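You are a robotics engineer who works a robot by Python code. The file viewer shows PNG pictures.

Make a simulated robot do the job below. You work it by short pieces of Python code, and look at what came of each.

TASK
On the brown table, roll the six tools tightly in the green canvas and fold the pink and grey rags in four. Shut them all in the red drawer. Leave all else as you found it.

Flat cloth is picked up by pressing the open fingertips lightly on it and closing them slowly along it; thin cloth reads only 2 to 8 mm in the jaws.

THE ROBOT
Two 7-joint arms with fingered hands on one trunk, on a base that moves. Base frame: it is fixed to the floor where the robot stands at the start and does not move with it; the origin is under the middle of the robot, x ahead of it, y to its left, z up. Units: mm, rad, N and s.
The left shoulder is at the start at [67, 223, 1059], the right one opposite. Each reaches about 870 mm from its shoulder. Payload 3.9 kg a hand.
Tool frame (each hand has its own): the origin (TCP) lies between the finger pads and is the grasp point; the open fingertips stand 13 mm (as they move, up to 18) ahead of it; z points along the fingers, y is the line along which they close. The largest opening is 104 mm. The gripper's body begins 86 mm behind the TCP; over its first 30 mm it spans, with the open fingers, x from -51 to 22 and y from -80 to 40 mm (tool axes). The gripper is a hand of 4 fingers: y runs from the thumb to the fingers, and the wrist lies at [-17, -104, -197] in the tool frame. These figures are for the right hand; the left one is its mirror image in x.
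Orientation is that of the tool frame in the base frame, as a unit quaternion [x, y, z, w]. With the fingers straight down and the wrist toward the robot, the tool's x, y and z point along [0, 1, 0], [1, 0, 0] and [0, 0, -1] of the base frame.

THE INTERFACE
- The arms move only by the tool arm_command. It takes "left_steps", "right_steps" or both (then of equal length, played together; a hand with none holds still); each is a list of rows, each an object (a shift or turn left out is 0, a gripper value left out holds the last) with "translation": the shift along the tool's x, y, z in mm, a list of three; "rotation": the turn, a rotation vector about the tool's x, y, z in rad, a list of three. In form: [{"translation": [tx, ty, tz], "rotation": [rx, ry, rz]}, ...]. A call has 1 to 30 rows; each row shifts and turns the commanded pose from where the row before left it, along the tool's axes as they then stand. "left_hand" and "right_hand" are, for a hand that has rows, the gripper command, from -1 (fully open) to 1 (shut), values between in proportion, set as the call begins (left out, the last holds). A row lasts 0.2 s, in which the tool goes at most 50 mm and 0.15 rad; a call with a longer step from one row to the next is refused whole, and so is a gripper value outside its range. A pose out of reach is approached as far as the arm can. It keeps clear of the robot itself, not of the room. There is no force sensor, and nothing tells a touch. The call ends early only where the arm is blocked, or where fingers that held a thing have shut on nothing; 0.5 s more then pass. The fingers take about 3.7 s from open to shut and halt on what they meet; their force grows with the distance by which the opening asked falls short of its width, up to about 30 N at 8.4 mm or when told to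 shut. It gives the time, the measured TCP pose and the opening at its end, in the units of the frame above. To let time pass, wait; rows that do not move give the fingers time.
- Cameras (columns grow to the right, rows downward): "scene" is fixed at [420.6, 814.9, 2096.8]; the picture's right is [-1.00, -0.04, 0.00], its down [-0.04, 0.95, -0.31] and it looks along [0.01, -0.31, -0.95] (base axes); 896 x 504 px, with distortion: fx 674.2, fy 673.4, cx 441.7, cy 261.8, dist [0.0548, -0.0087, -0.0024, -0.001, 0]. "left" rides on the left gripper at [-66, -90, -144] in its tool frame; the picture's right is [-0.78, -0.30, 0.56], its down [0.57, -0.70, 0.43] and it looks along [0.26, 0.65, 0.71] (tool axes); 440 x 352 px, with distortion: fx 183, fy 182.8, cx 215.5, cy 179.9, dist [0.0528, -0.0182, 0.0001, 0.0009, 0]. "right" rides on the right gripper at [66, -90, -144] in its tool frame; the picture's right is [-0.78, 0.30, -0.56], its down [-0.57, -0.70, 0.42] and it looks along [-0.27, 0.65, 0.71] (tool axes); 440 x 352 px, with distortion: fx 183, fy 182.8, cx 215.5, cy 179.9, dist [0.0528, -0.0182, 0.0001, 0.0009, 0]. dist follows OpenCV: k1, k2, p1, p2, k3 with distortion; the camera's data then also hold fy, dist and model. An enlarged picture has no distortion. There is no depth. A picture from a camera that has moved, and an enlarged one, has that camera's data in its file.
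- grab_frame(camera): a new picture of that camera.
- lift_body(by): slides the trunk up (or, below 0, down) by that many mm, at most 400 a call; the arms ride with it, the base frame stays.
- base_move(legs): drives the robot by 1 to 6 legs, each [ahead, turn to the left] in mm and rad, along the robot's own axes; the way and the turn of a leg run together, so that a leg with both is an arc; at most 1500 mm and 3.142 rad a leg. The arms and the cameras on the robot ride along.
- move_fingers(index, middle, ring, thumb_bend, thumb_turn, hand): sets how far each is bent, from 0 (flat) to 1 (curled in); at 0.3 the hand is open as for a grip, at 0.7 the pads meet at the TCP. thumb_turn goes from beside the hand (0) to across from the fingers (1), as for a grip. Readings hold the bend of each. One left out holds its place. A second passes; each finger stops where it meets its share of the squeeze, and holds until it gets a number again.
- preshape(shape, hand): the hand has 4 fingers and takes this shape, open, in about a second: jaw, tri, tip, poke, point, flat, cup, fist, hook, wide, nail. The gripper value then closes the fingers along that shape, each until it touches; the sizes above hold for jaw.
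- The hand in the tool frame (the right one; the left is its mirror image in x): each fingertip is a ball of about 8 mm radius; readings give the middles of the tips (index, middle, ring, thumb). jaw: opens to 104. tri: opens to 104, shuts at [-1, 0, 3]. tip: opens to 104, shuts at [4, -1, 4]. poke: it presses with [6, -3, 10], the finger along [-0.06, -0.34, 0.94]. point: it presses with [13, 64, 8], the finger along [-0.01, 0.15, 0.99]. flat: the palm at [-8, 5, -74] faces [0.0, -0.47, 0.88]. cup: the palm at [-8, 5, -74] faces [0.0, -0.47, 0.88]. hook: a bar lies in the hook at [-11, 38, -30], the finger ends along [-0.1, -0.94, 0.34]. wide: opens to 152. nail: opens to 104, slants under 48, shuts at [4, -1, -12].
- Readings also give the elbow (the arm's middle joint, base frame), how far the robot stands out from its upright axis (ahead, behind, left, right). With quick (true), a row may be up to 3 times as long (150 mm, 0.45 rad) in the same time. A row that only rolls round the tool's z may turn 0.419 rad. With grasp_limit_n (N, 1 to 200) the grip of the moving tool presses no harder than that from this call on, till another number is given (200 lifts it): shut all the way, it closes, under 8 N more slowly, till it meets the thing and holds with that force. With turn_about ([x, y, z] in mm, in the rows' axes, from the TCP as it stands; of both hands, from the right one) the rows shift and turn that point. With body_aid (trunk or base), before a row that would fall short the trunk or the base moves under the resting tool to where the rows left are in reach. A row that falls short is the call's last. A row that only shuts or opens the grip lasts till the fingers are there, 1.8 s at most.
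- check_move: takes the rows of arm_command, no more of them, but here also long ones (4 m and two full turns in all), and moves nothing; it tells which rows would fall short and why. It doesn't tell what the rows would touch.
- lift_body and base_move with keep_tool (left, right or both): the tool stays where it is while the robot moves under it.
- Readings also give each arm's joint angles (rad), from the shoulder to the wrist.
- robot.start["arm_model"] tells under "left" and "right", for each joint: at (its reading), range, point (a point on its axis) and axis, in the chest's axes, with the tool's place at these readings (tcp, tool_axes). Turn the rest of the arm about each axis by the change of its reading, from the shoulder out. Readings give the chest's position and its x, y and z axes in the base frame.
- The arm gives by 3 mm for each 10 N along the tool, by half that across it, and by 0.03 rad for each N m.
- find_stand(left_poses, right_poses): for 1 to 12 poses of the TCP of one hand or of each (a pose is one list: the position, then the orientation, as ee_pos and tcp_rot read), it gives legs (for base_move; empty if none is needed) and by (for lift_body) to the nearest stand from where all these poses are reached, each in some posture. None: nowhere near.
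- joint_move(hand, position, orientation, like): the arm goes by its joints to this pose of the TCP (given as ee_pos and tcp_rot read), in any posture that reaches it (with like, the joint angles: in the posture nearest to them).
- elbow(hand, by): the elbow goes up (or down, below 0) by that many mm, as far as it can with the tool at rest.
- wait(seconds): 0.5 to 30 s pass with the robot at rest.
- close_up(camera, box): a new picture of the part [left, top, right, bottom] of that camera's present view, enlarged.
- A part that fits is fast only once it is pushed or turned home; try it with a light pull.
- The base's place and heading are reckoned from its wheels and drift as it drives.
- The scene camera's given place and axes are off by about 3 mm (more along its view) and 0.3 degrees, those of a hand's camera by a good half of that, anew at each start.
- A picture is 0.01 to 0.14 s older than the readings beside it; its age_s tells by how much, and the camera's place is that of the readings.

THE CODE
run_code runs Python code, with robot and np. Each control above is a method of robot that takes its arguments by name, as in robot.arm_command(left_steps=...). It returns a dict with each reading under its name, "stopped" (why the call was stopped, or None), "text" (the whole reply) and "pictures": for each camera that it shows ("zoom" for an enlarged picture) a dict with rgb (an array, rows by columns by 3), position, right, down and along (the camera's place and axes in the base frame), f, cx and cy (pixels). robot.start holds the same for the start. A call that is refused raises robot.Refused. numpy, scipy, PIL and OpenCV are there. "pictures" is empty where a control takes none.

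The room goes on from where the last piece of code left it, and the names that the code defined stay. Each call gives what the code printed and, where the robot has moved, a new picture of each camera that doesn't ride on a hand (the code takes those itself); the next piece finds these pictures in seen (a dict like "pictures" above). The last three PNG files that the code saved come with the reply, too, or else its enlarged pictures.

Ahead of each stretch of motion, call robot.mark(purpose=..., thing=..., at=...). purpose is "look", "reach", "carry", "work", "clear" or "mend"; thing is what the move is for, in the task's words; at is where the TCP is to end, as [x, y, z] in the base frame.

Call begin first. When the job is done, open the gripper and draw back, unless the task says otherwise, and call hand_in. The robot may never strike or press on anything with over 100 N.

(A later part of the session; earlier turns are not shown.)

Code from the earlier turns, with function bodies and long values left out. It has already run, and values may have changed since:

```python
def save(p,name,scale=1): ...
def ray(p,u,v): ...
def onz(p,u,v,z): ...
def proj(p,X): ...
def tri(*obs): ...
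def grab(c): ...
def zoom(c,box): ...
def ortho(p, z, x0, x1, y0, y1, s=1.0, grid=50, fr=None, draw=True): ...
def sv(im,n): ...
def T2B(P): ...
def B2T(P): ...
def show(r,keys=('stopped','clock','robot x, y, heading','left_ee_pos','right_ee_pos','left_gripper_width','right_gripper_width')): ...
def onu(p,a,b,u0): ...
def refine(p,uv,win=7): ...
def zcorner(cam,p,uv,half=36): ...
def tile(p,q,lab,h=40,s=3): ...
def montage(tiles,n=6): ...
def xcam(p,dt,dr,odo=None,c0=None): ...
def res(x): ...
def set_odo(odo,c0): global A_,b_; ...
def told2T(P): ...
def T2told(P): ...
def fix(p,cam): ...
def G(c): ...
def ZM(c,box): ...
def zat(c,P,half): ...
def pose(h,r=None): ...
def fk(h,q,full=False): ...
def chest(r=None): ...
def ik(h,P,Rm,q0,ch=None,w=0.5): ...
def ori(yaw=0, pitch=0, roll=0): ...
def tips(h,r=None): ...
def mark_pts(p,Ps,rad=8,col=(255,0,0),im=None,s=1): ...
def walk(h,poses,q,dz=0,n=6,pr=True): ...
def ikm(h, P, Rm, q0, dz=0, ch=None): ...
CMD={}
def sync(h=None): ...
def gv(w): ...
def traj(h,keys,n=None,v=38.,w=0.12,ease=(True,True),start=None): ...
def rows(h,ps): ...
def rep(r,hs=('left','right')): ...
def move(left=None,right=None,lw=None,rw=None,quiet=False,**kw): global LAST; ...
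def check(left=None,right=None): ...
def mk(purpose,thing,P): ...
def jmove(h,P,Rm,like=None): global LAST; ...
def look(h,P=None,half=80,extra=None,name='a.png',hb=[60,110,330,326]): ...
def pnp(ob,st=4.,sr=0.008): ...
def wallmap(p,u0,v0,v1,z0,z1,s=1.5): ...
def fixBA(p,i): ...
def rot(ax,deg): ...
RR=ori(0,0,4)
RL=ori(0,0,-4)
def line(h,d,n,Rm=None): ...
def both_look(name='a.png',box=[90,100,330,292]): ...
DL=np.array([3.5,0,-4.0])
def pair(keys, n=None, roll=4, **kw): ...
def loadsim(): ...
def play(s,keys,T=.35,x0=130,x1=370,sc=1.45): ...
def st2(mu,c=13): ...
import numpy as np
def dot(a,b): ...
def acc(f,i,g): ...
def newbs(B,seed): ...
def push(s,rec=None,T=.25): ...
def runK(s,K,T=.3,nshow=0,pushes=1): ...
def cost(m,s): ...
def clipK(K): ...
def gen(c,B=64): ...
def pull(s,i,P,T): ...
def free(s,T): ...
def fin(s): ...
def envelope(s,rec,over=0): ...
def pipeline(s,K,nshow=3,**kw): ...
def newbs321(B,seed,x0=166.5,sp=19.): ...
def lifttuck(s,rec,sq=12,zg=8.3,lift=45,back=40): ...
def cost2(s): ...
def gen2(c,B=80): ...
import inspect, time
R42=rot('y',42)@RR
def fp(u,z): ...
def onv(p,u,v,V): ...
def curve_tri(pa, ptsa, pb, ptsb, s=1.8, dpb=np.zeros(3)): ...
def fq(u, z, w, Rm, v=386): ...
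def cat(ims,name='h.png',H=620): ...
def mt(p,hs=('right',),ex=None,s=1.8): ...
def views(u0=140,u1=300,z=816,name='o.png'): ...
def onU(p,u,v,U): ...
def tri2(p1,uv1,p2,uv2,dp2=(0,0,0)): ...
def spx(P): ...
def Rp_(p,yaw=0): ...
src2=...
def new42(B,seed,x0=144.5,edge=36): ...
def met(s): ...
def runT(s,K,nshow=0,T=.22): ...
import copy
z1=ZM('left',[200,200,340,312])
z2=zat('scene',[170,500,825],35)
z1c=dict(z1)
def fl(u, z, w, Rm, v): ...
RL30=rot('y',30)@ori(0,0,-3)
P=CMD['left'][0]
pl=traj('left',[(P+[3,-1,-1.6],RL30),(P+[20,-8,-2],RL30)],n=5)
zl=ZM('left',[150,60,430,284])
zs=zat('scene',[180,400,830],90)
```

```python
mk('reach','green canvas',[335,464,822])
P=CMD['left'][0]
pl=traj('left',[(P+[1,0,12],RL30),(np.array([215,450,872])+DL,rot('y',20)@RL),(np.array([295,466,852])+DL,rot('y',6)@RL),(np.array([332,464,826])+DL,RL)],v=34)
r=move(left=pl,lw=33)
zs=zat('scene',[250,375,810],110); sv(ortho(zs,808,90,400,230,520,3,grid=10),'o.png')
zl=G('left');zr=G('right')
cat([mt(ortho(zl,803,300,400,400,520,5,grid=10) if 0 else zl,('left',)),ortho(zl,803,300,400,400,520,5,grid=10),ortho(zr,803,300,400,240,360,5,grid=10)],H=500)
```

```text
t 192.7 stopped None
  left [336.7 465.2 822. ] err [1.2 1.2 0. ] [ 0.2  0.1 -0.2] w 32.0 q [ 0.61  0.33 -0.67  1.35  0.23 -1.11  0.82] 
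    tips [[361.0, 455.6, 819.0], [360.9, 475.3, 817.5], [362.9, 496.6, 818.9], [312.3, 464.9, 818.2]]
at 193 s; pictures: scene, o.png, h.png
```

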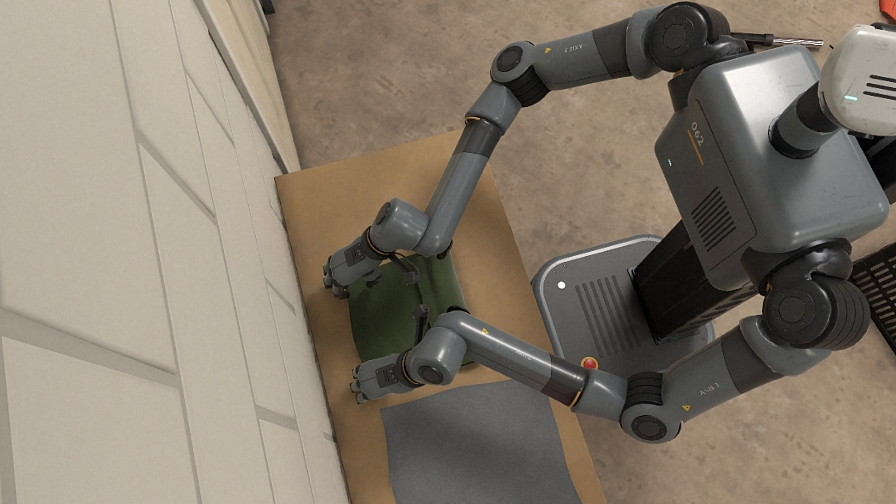

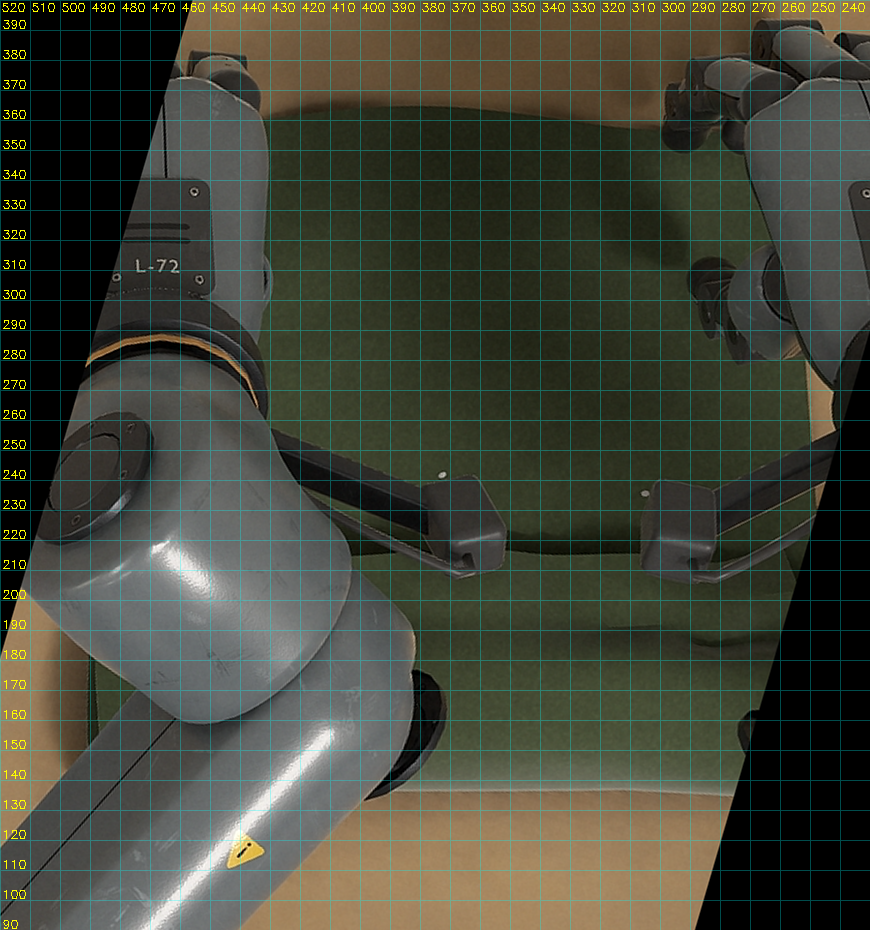

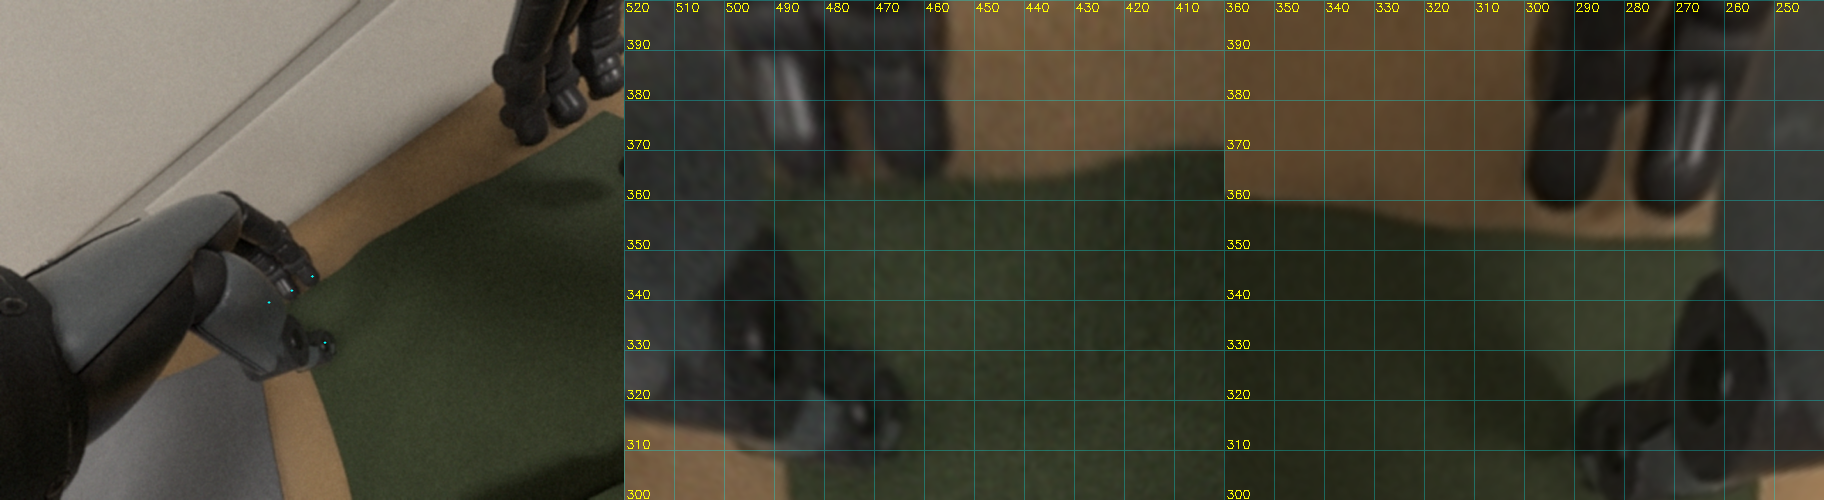

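```python
r=move(left=traj('left',[([334.5,463.5,811.5],RL)],n=3),right=traj('right',[([328.5,289,812.3],RR)],n=3))
eL=pose('left')[0][2]-811.5;eR=pose('right')[0][2]-812.3;print(eL,eR)
dl=-max(0,1.3-eL);dr=-max(0,1.3-eR)
def closepath(h,du,dz,dv=0):
    P,Rm=CMD[h];return [(P+[du*min(1,(i+1)/6),dv*min(1,(i+1)/6),dz],Rm) for i in range(7)]
r=move(left=closepath('left',-15,dl),right=closepath('right',-15,dr),lw=0,rw=0,grasp_limit_n=14)
for h in('left','right'): t=tips(h);print(np.linalg.norm(t[:3]-t[3],axis=1))
b,a=both_look('h.png',[110,130,290,274])
```

```text
t 193.7 stopped None
  left [335.9 464.2 813.8] err [1.4 0.7 2.3] [-0.1 -0.2 -0.3] w 32.3 q [ 0.61  0.32 -0.67  1.33  0.22 -1.09  0.83] 
    tips [[360.1, 454.6, 811.0], [360.0, 474.3, 809.4], [362.1, 495.6, 810.8], [311.5, 463.9, 809.8]]
  right [327.1 287.9 812.6] err [-1.4 -1.1  0.3] [ 0.1 -0.1  0. ] w 33.7 q [ 0.75  0.56 -1.    1.41  0.43 -0.99  1.05] 
    tips [[352.6, 296.6, 808.8], [351.0, 277.0, 808.3], [351.5, 255.5, 810.6], [301.7, 288.3, 810.0]]
2.2999999999999545 0.3000000000000682
t 195.6 stopped None
  left [320.8 463.5 813.7] err [1.3 0.  2.2] [ 0.  -0.1 -0.3] w 0.0 q [ 0.56  0.33 -0.67  1.4   0.2  -1.12  0.84] 
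    tips [[323.7, 455.6, 810.0], [322.8, 474.5, 808.7], [321.8, 492.6, 811.6], [308.9, 463.9, 810.5]]
  right [312.  288.1 813.1] err [-1.5 -0.9  1.8] [ 0.2 -0.2  0. ] w 0.0 q [ 0.71  0.59 -0.99  1.48  0.4  -1.01  1.07] 
    tips [[318.0, 295.5, 808.8], [316.8, 277.2, 808.8], [312.8, 259.1, 810.0], [297.9, 287.5, 808.8]]
[16.995 17.637 31.568]
[21.645 21.536 32.153]
at 196 s; pictures: scene, h.png
```

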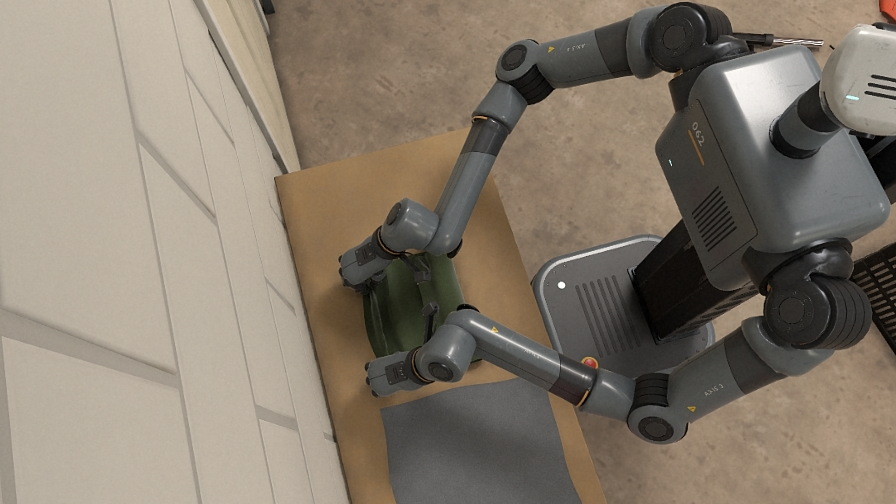

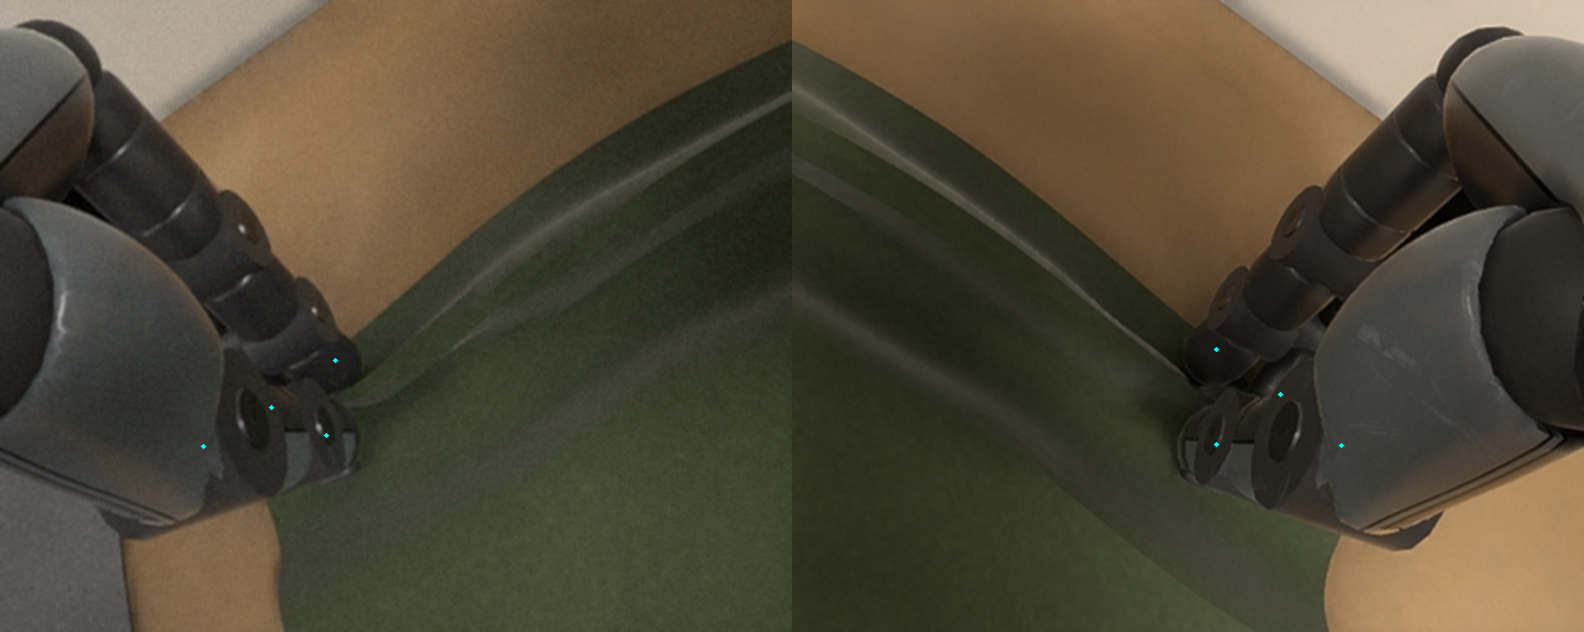

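```python
KT=[(308,828,0,464,289),(293,860,-3,464,289),(258,896,-8,464,289),(210,908,-14,464,289)]
pl,pr=pair(KT+[(163,897,-20,464,289),(136,868,-25,464,289),(122,840,-30,464,289)],v=26);check(pl,pr)
mk('work','green canvas',[127,289,848])
pl,pr=pair(KT,v=24,ease=(True,True))
r=move(left=pl,right=pr)
for h in('left','right'): t=tips(h);print(np.linalg.norm(t[:3]-t[3],axis=1))
b,a=both_look('h.png',[0,120,290,352])
```

```text
every row is in reach
left fingertips at the last pose, as now bent (base frame): [[332.0, 568.0, 835.0], [325.0, 584.0, 834.0], [315.0, 600.0, 835.0], [319.0, 570.0, 829.0]]
right fingertips at the last pose, as now bent (base frame): [[378.0, 412.0, 837.0], [386.0, 396.0, 838.0], [389.0, 377.0, 837.0], [371.0, 401.0, 830.0]]
t 198.4 stopped None
  left [214.7 464.7 904.7] err [1.2 0.7 0.7] [ 0.1 -0.   0. ] w 0.0 q [ 0.25  0.48 -0.71  2.05 -0.14 -1.27  0.97] 
    tips [[220.6, 456.9, 901.0], [219.8, 475.3, 901.0], [216.1, 493.8, 902.9], [207.9, 464.2, 898.7]]
  right [209.1 288.4 907.9] err [-0.9 -0.6 -0.1] [ 0.1 -0.4 -0.1] w 0.0 q [ 0.47  0.84 -0.96  2.12  0.03 -1.2   1.31] 
    tips [[212.9, 295.6, 905.7], [214.3, 277.1, 904.7], [210.6, 259.3, 905.2], [198.8, 287.6, 902.4]]
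[14.83  16.42  31.019]
[16.498 18.826 30.739]
at 199 s; pictures: scene, h.png
```

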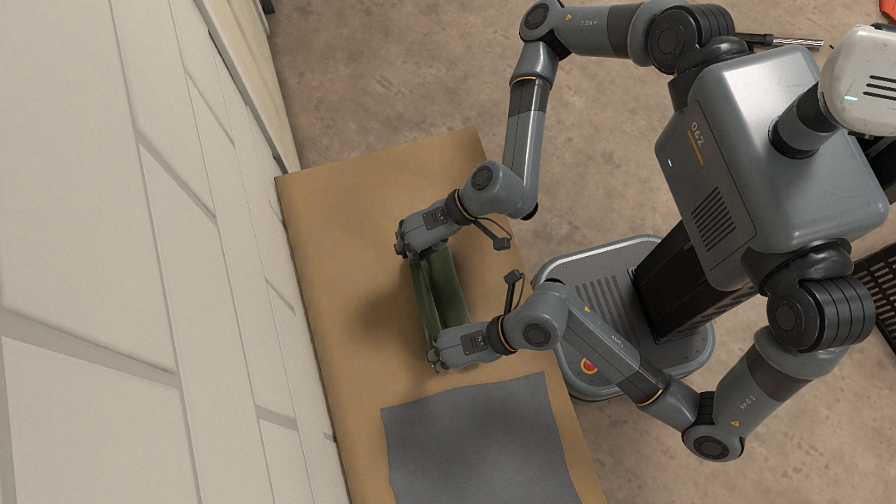

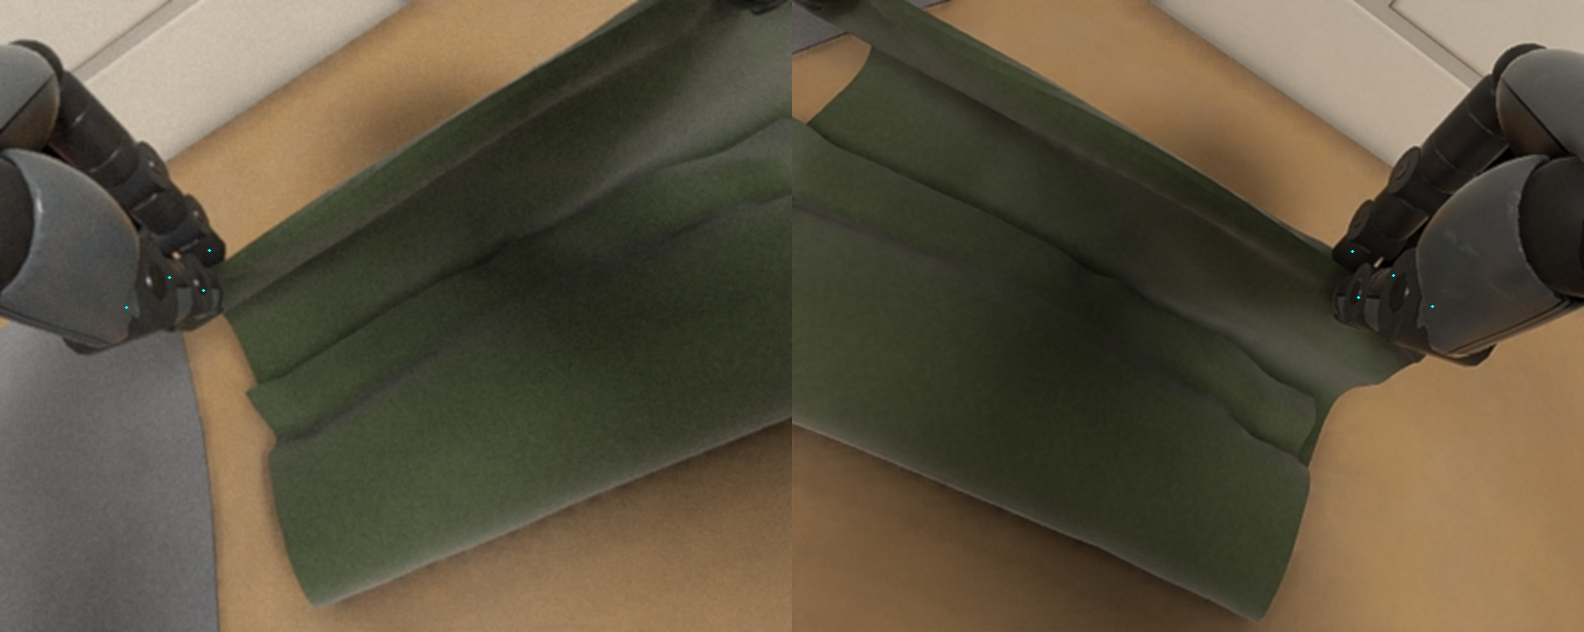

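```python
zs=zat('scene',[180,375,830],90); sv(ortho(zs,820,100,260,240,520,3.5,grid=10),'o.png')
s=1.8
def tL(ul,ur): return tri2(a,((ur[0]-792)/s,ur[1]/s),b,np.array(ul)/s,(-7,0,2))
zl=G('left');zr=G('right');cat([mt(zl),mt(zr)])
print(curve_tri(a,[(30,133),(130,182),(220,225),(310,275),(430,333),(520,400)],b,[(247,391),(330,347),(420,290),(510,238),(610,185),(700,148),(790,117)],dpb=np.array([-7,0,2])))
```

```text
[[154.5 416.9 913.    0. ]
 [128.2 376.4 957.8   0. ]
 [157.5 378.8 910.8   0. ]
 [156.6 356.4 911.5   0. ]
 [235.1 305.7 785.3   0.7]
 [245.1 234.6 752.8   0. ]]
at 199 s; pictures: o.png, h.png
```

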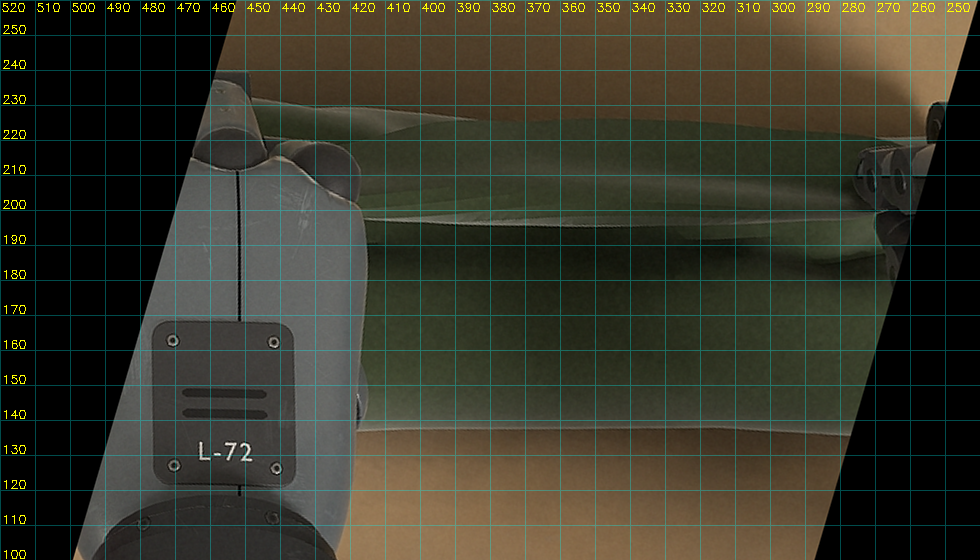

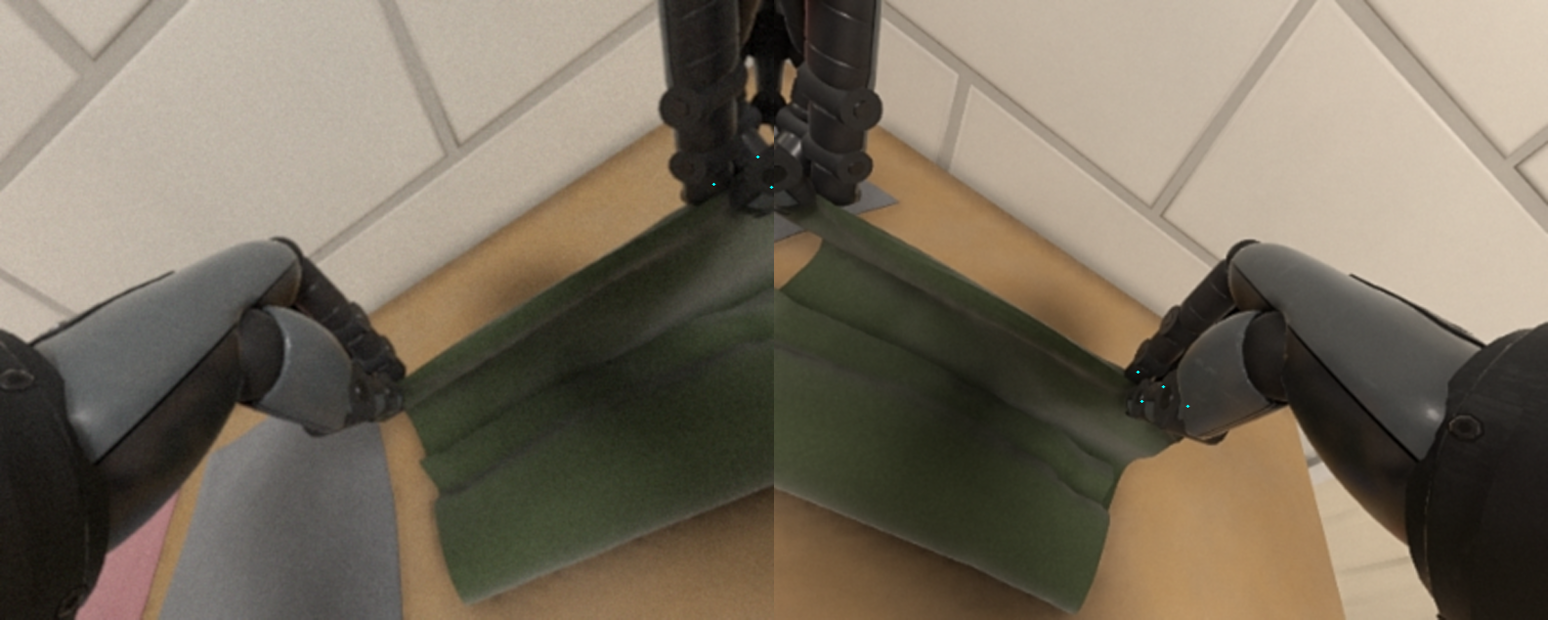

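```python
src3=src2.replace("u(10,16,(B,1))","u(14,21,(B,1))").replace("s.rr=u(.2,.45)","s.rr=u(.12,.35)").replace("s.rest[4]=-.6","s.rest[4]=-.35;s.rest[5]=-.3")
g2={};exec(src3,g2);BS2=g2['BS']
t0=time.time();s0=new42(16,2,x0=147,edge=35)
for q in [(306,25),(291,57),(256,93),(208,105)]: pull(s0,71,q[0]+1j*q[1],.15)
pull(s0,71,208+105j,.2)
def met2(s):
    m=met(s);out=[]
    for X,C,mm in zip(s.X,s.C,m):
        a=np.unwrap(np.angle(X-C.mean()));out.append((np.degrees(a[0]),np.degrees(a[0]-a[:20].min()),X[45:65].real.max()-X[:45].real.min()))
    return np.hstack([m,np.array(out)])
outs=[]
paths={'taut':[(163,94),(134,65),(120,42),(108,25)],
 'slack15':[(175,78),(150,55),(135,42),(108,25)],
 'slack30':[(190,70),(172,48),(145,42),(108,25)],
 'low':[(198,70),(185,44),(150,40),(108,25)]}
for k,K in paths.items():
    s=copy.deepcopy(s0);ri=runT(s,K,2,T=.3);print(k,np.percentile(met2(s),[10,30,50,70,90],axis=0).round(2).T.tolist(),round(time.time()-t0));outs.append(np.vstack([x[:,:] for x in ri]))
sv(np.vstack([np.hstack(outs[:2]),np.hstack(outs[2:])]),'sim.png')
```

```text
taut [[184.86, 186.65, 187.89, 189.04, 190.45], [1.8, 1.81, 1.82, 1.83, 1.85], [66.42, 66.71, 67.27, 68.04, 68.69], [30.69, 30.74, 30.77, 30.79, 30.84], [-4.49, -1.5, -0.32, 2.29, 4.47], [0.0, 0.0, 0.0, 0.0, 0.0], [74.32, 75.87, 76.23, 76.69, 77.58]] 12
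slack15 [[185.62, 186.53, 187.72, 189.48, 190.97], [1.8, 1.81, 1.82, 1.83, 1.84], [66.48, 66.5, 67.02, 67.78, 68.82], [30.62, 30.71, 30.76, 30.77, 30.79], [-4.34, -1.47, -0.45, 0.77, 2.55], [0.0, 0.0, 0.0, 0.0, 0.0], [74.67, 75.83, 76.47, 77.13, 77.79]] 19
slack30 [[186.41, 187.06, 188.32, 189.56, 191.61], [1.79, 1.8, 1.82, 1.83, 1.83], [66.53, 66.66, 67.43, 67.91, 68.96], [30.65, 30.74, 30.76, 30.77, 30.78], [-4.18, -1.07, -0.27, 0.85, 3.98], [0.0, 0.0, 0.0, 0.0, 0.0], [75.3, 76.28, 76.69, 77.07, 78.1]] 26
low [[186.4, 187.21, 188.07, 189.23, 191.05], [1.8, 1.81, 1.82, 1.82, 1.83], [66.62, 66.7, 67.43, 67.77, 68.96], [30.67, 30.73, 30.76, 30.78, 30.8], [-4.07, -1.25, -0.34, 0.97, 3.26], [0.0, 0.0, 0.0, 0.0, 0.0], [75.39, 76.17, 76.63, 76.9, 78.02]] 32
at 199 s; pictures: sim.png
```

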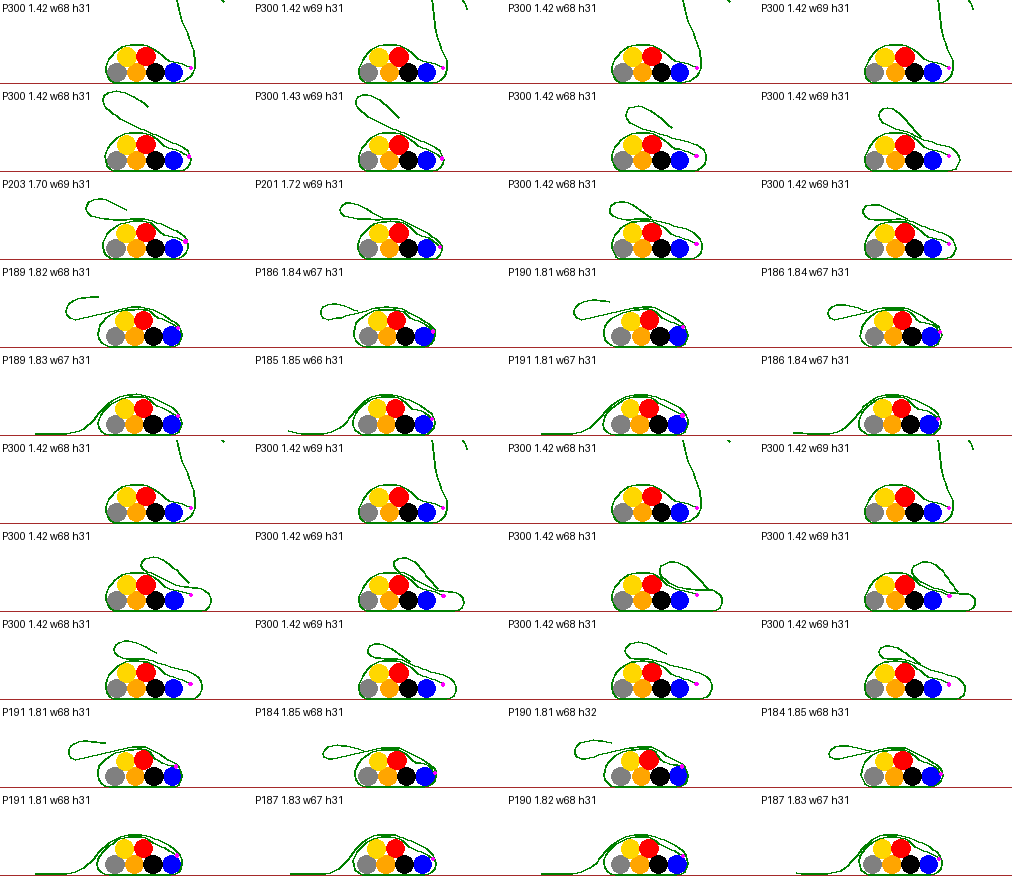

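```python
pl,pr=pair([(180,886,-18,464,289),(152,862,-23,464,289),(132,848,-27,464,289)],v=20)
r=move(left=pl,right=pr)
for h in('left','right'): t=tips(h);print(np.linalg.norm(t[:3]-t[3],axis=1))
zs=zat('scene',[160,375,830],90); sv(ortho(zs,820,80,260,240,520,3.5,grid=10),'o.png')
b,a=both_look('h.png',[20,90,320,330])
```

```text
t 201.1 stopped None
  left [136.9 465.1 844.4] err [1.4 1.1 0.4] [-0.1  0.3 -0.2] w 0.0 q [-0.11  0.55 -0.84  2.06 -0.73 -0.94  1.29] 
    tips [[143.4, 457.3, 842.1], [142.7, 475.6, 841.8], [138.8, 494.2, 842.8], [131.6, 464.6, 837.0]]
  right [131.2 287.3 848.2] err [-0.8 -1.7  0.2] [-0. -0.  0.] w 0.0 q [ 0.15  0.87 -1.08  2.12 -0.64 -1.05  1.6 ] 
    tips [[135.4, 294.6, 846.8], [137.0, 276.1, 846.2], [133.3, 258.3, 846.0], [122.4, 286.5, 840.6]]
[14.83  16.42  31.019]
[16.498 18.826 30.739]
at 201 s; pictures: scene, o.png, h.png
```

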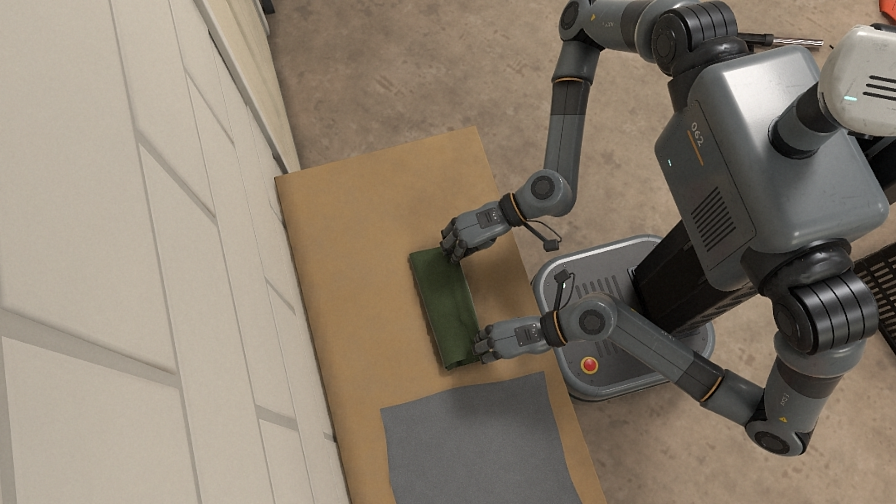

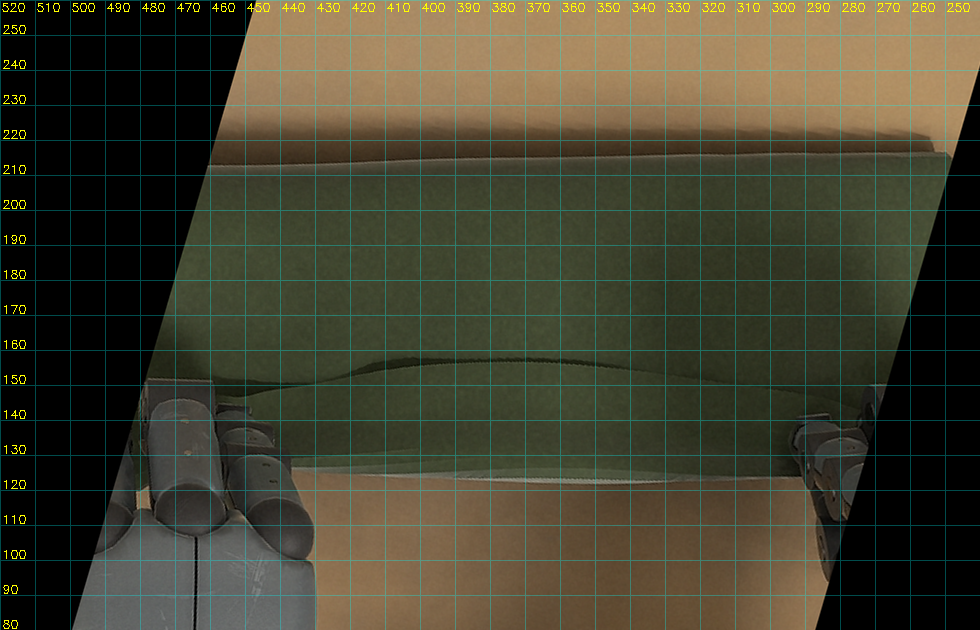

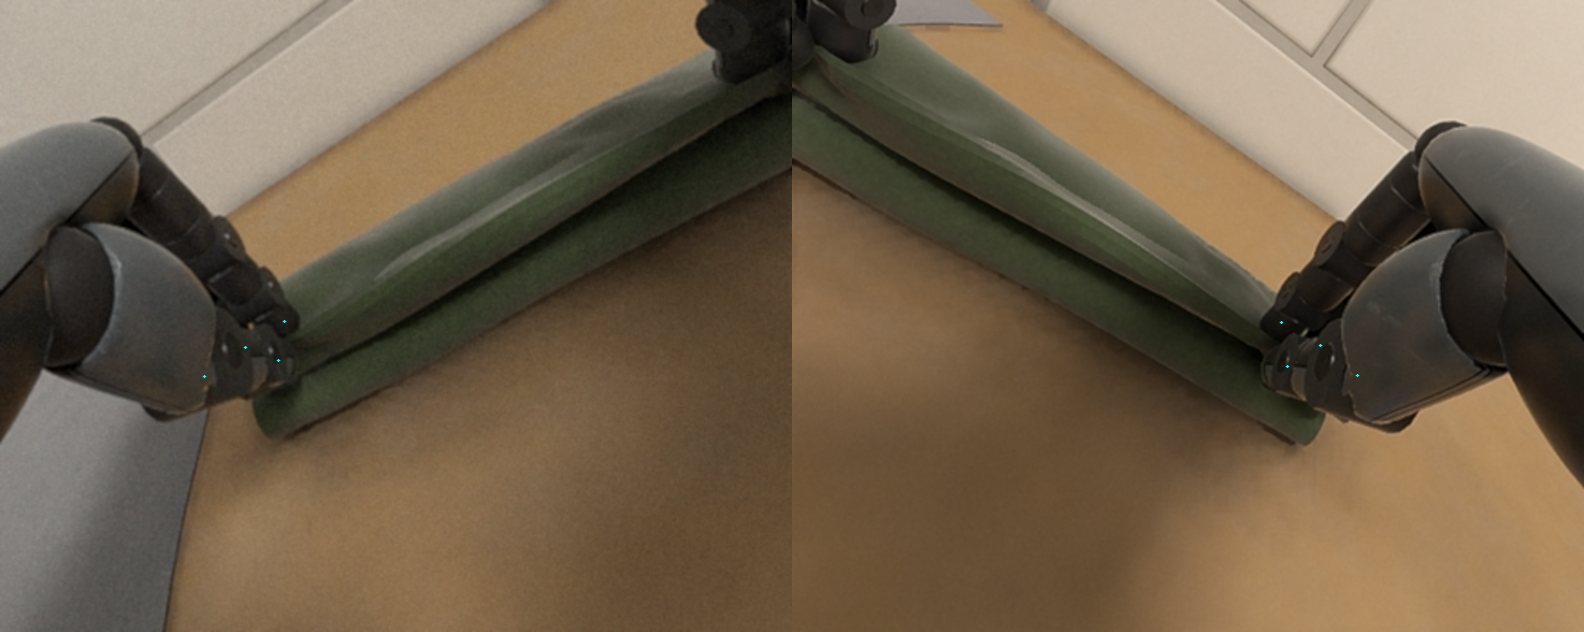

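```python
pl,pr=pair([(122,841,-29,464,289),(115,830,-30,464,289)],n=5)
r=move(left=pl,right=pr)
for h in('left','right'): t=tips(h);print(np.linalg.norm(t[:3]-t[3],axis=1))
zs=zat('scene',[160,385,830],95); sv(ortho(zs,815,80,260,240,520,3.5,grid=10),'o.png')
z2=zat('scene',[170,490,820],30);save(z2,'e.png')
b,a=both_look('h.png',[20,90,320,330])
```

```text
t 202.6 stopped None
  left [119.5 465.6 826.7] err [1.  1.6 0.7] [ 0.2  0.2 -0.2] w 0.0 q [-0.17  0.56 -0.86  2.01 -0.91 -0.87  1.43] 
    tips [[126.1, 457.8, 824.8], [125.4, 476.2, 824.5], [121.5, 494.7, 825.4], [114.5, 465.2, 819.0]]
  right [114.1 287.6 829.9] err [-0.9 -1.4 -0.1] [ 0.2 -0.1 -0.1] w 0.0 q [ 0.09  0.86 -1.11  2.06 -0.82 -1.02  1.71] 
    tips [[118.4, 294.8, 828.8], [120.0, 276.4, 828.2], [116.2, 258.5, 827.7], [105.7, 286.8, 821.8]]
[14.83  16.42  31.019]
[16.498 18.826 30.739]
at 203 s; pictures: scene, o.png, e.png, h.png
```

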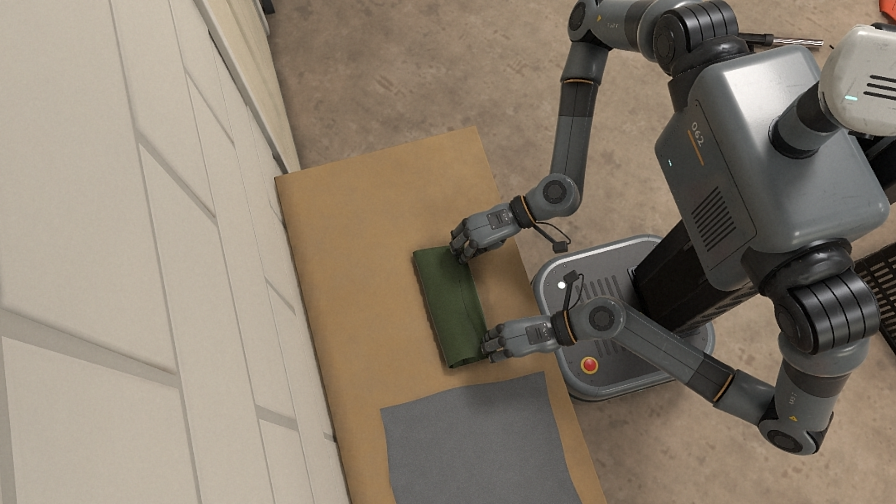

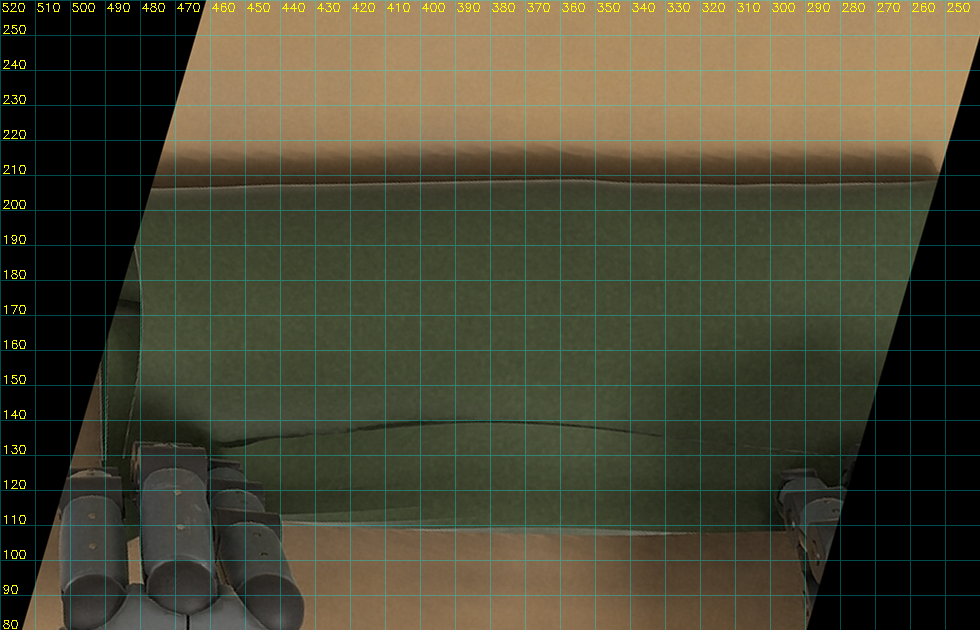

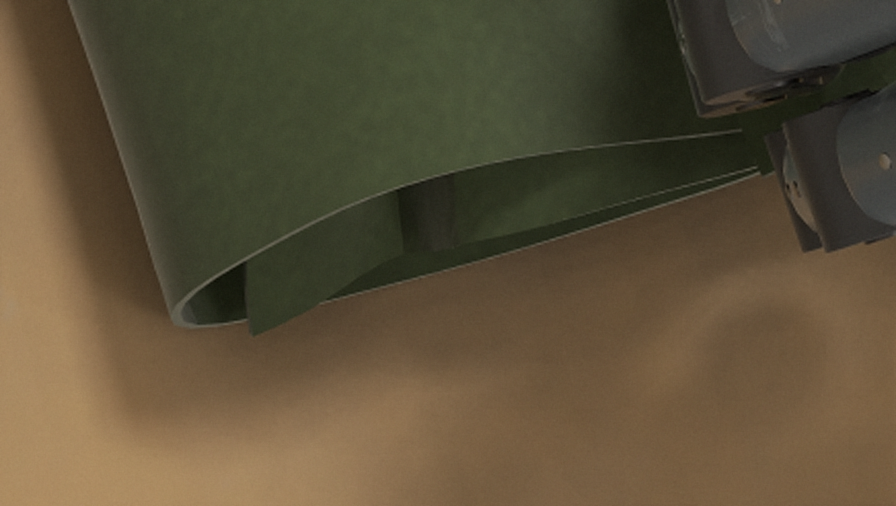

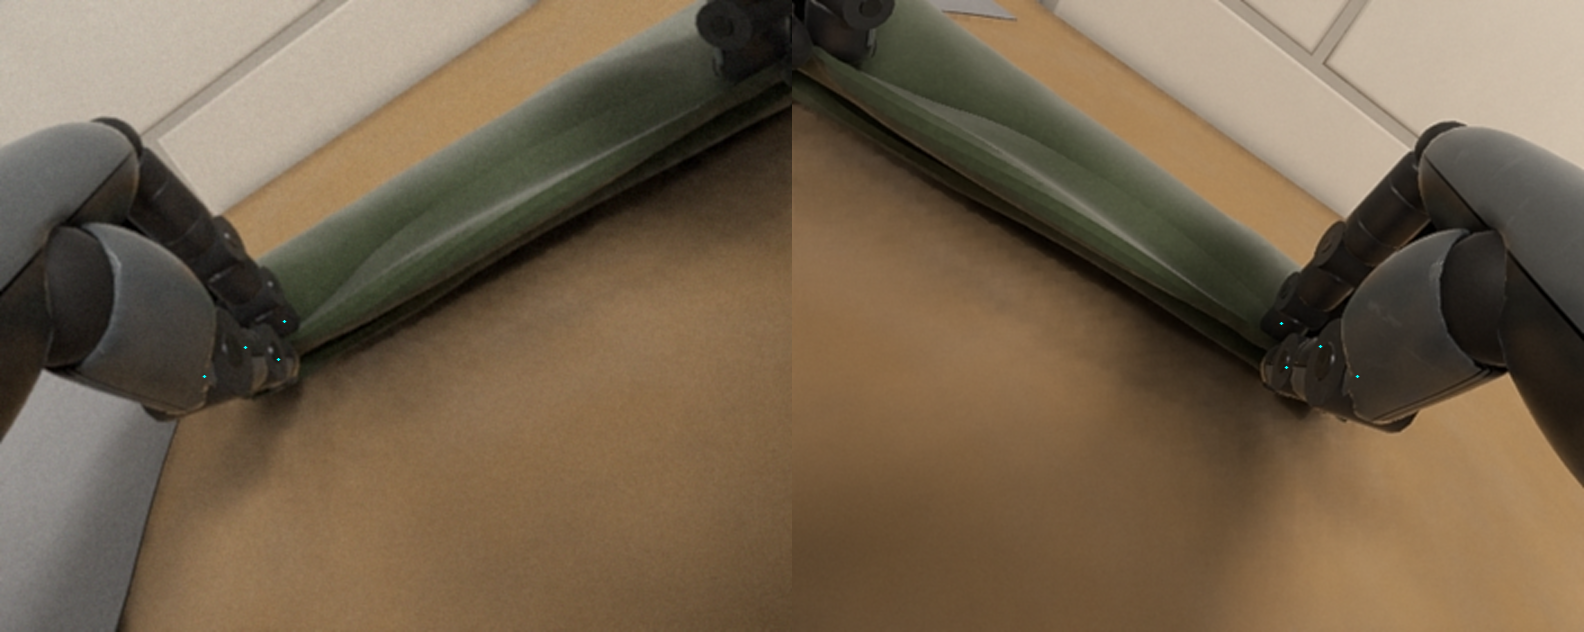

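```python
mk('mend','green canvas',[314,289,826])
pl,pr=pair([(128,856,-26,464,289),(162,890,-20,464,289),(212,904,-13,464,289),(260,891,-5,464,289),(297,857,2,464,289),(314,827,6,464,289)],v=30)
r=move(left=pl,right=pr)
pl,pr=pair([(312,832,6,464,289),(308,850,8,464,289)],n=6,ease=(True,False))
r=move(left=pl,right=pr,lw=36,rw=36)
zs=zat('scene',[230,375,810],110); sv(ortho(zs,815,90,400,230,520,3,grid=10),'o.png')
```

```text
t 205.3 stopped None
  left [319.  464.6 823.4] err [1.5 0.6 0.4] [-0.2  0.2 -0.2] w 0.0 q [ 0.62  0.31 -0.63  1.37  0.3  -1.23  0.77] 
    tips [[324.2, 457.2, 818.3], [322.5, 475.1, 818.1], [319.8, 493.7, 821.1], [311.4, 465.0, 820.0]]
  right [313.5 288.2 828.1] err [-0.5 -0.8  1.1] [ 0.3 -0.2  0.2] w 0.0 q [ 0.78  0.58 -0.97  1.45  0.56 -1.1   0.99] 
    tips [[316.2, 295.5, 824.7], [317.3, 277.0, 823.2], [314.1, 259.2, 824.9], [303.2, 286.8, 826.0]]
t 207.0 stopped None
  left [313.2 466.  845.9] err [ 1.7  2.  -0.1] [-0.   0.1 -0.1] w 37.0 q [ 0.64  0.32 -0.6   1.42  0.34 -1.32  0.76] 
    tips [[337.7, 456.5, 839.0], [338.6, 476.5, 837.3], [337.9, 498.7, 839.9], [286.1, 465.8, 846.7]]
  right [307.9 288.  850.1] err [-0.1 -1.   0.1] [ 0.2 -0.2  0.1] w 35.0 q [ 0.8   0.6  -0.94  1.5   0.62 -1.18  0.97] 
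    tips [[333.2, 297.8, 842.8], [333.2, 276.8, 841.8], [333.6, 256.4, 843.9], [280.6, 288.4, 851.0]]
at 207 s; pictures: scene, o.png
```

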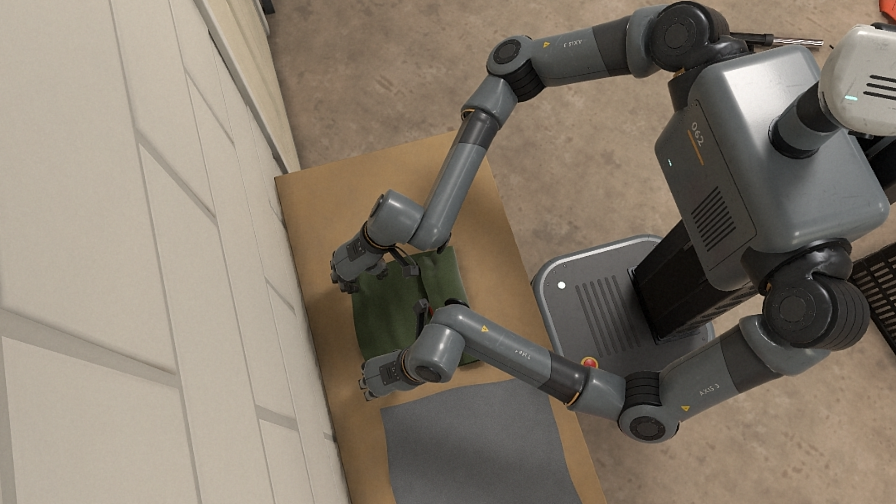

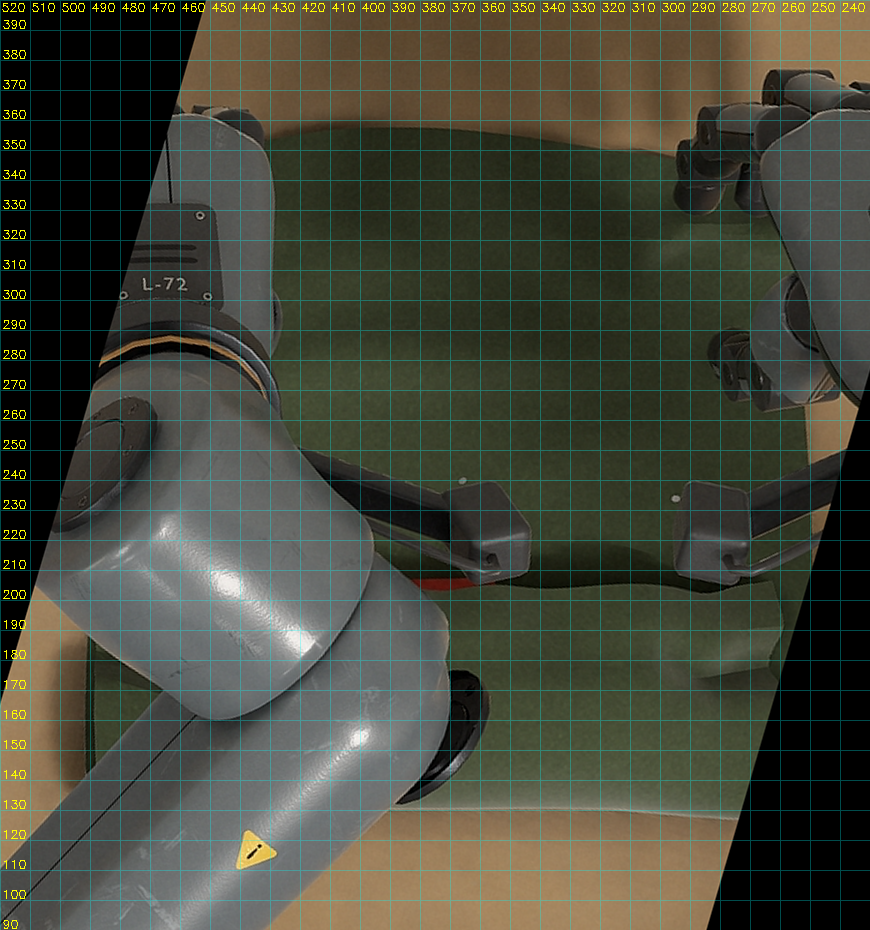

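```python
mk('mend','green canvas',[206,378,837])
pr=traj('right',[([285,310,866],rot('y',18)@RR),([235,360,862],rot('y',34)@RR),([208,378,838],R42)],n=9)
pl=traj('left',[([300,505,866],ori(-22,0,-4)),([260,542,862],ori(-45,0,-4)),([236,548,850],ori(-55,0,-4))],n=9)
r=move(left=pl,right=pr,rw=35)
zl=ZM('left',[200,30,400,190]); zr=ZM('right',[90,100,330,292]);cat([mt(zl),mt(zr)])
```

```text
t 209.9 stopped None
  left [237.6 548.8 850.5] err [1.6 0.8 0.5] [ 0.  -0.1  0.1] w 37.0 q [ 0.43  0.74 -0.48  1.74  1.14 -1.15 -0.35] 
    tips [[244.4, 522.7, 847.2], [261.3, 533.2, 845.6], [278.9, 546.9, 848.2], [222.6, 569.6, 847.2]]
  right [207.7 376.6 837.9] err [-0.3 -1.4 -0.1] [ 0.  -0.3  0. ] w 33.7 q [ 0.94  0.33 -0.92  1.26  1.03 -1.61  0.95] 
    tips [[223.7, 386.7, 819.1], [222.7, 365.9, 817.1], [225.7, 345.1, 818.5], [186.4, 376.5, 852.5]]
at 210 s; pictures: scene, h.png
```

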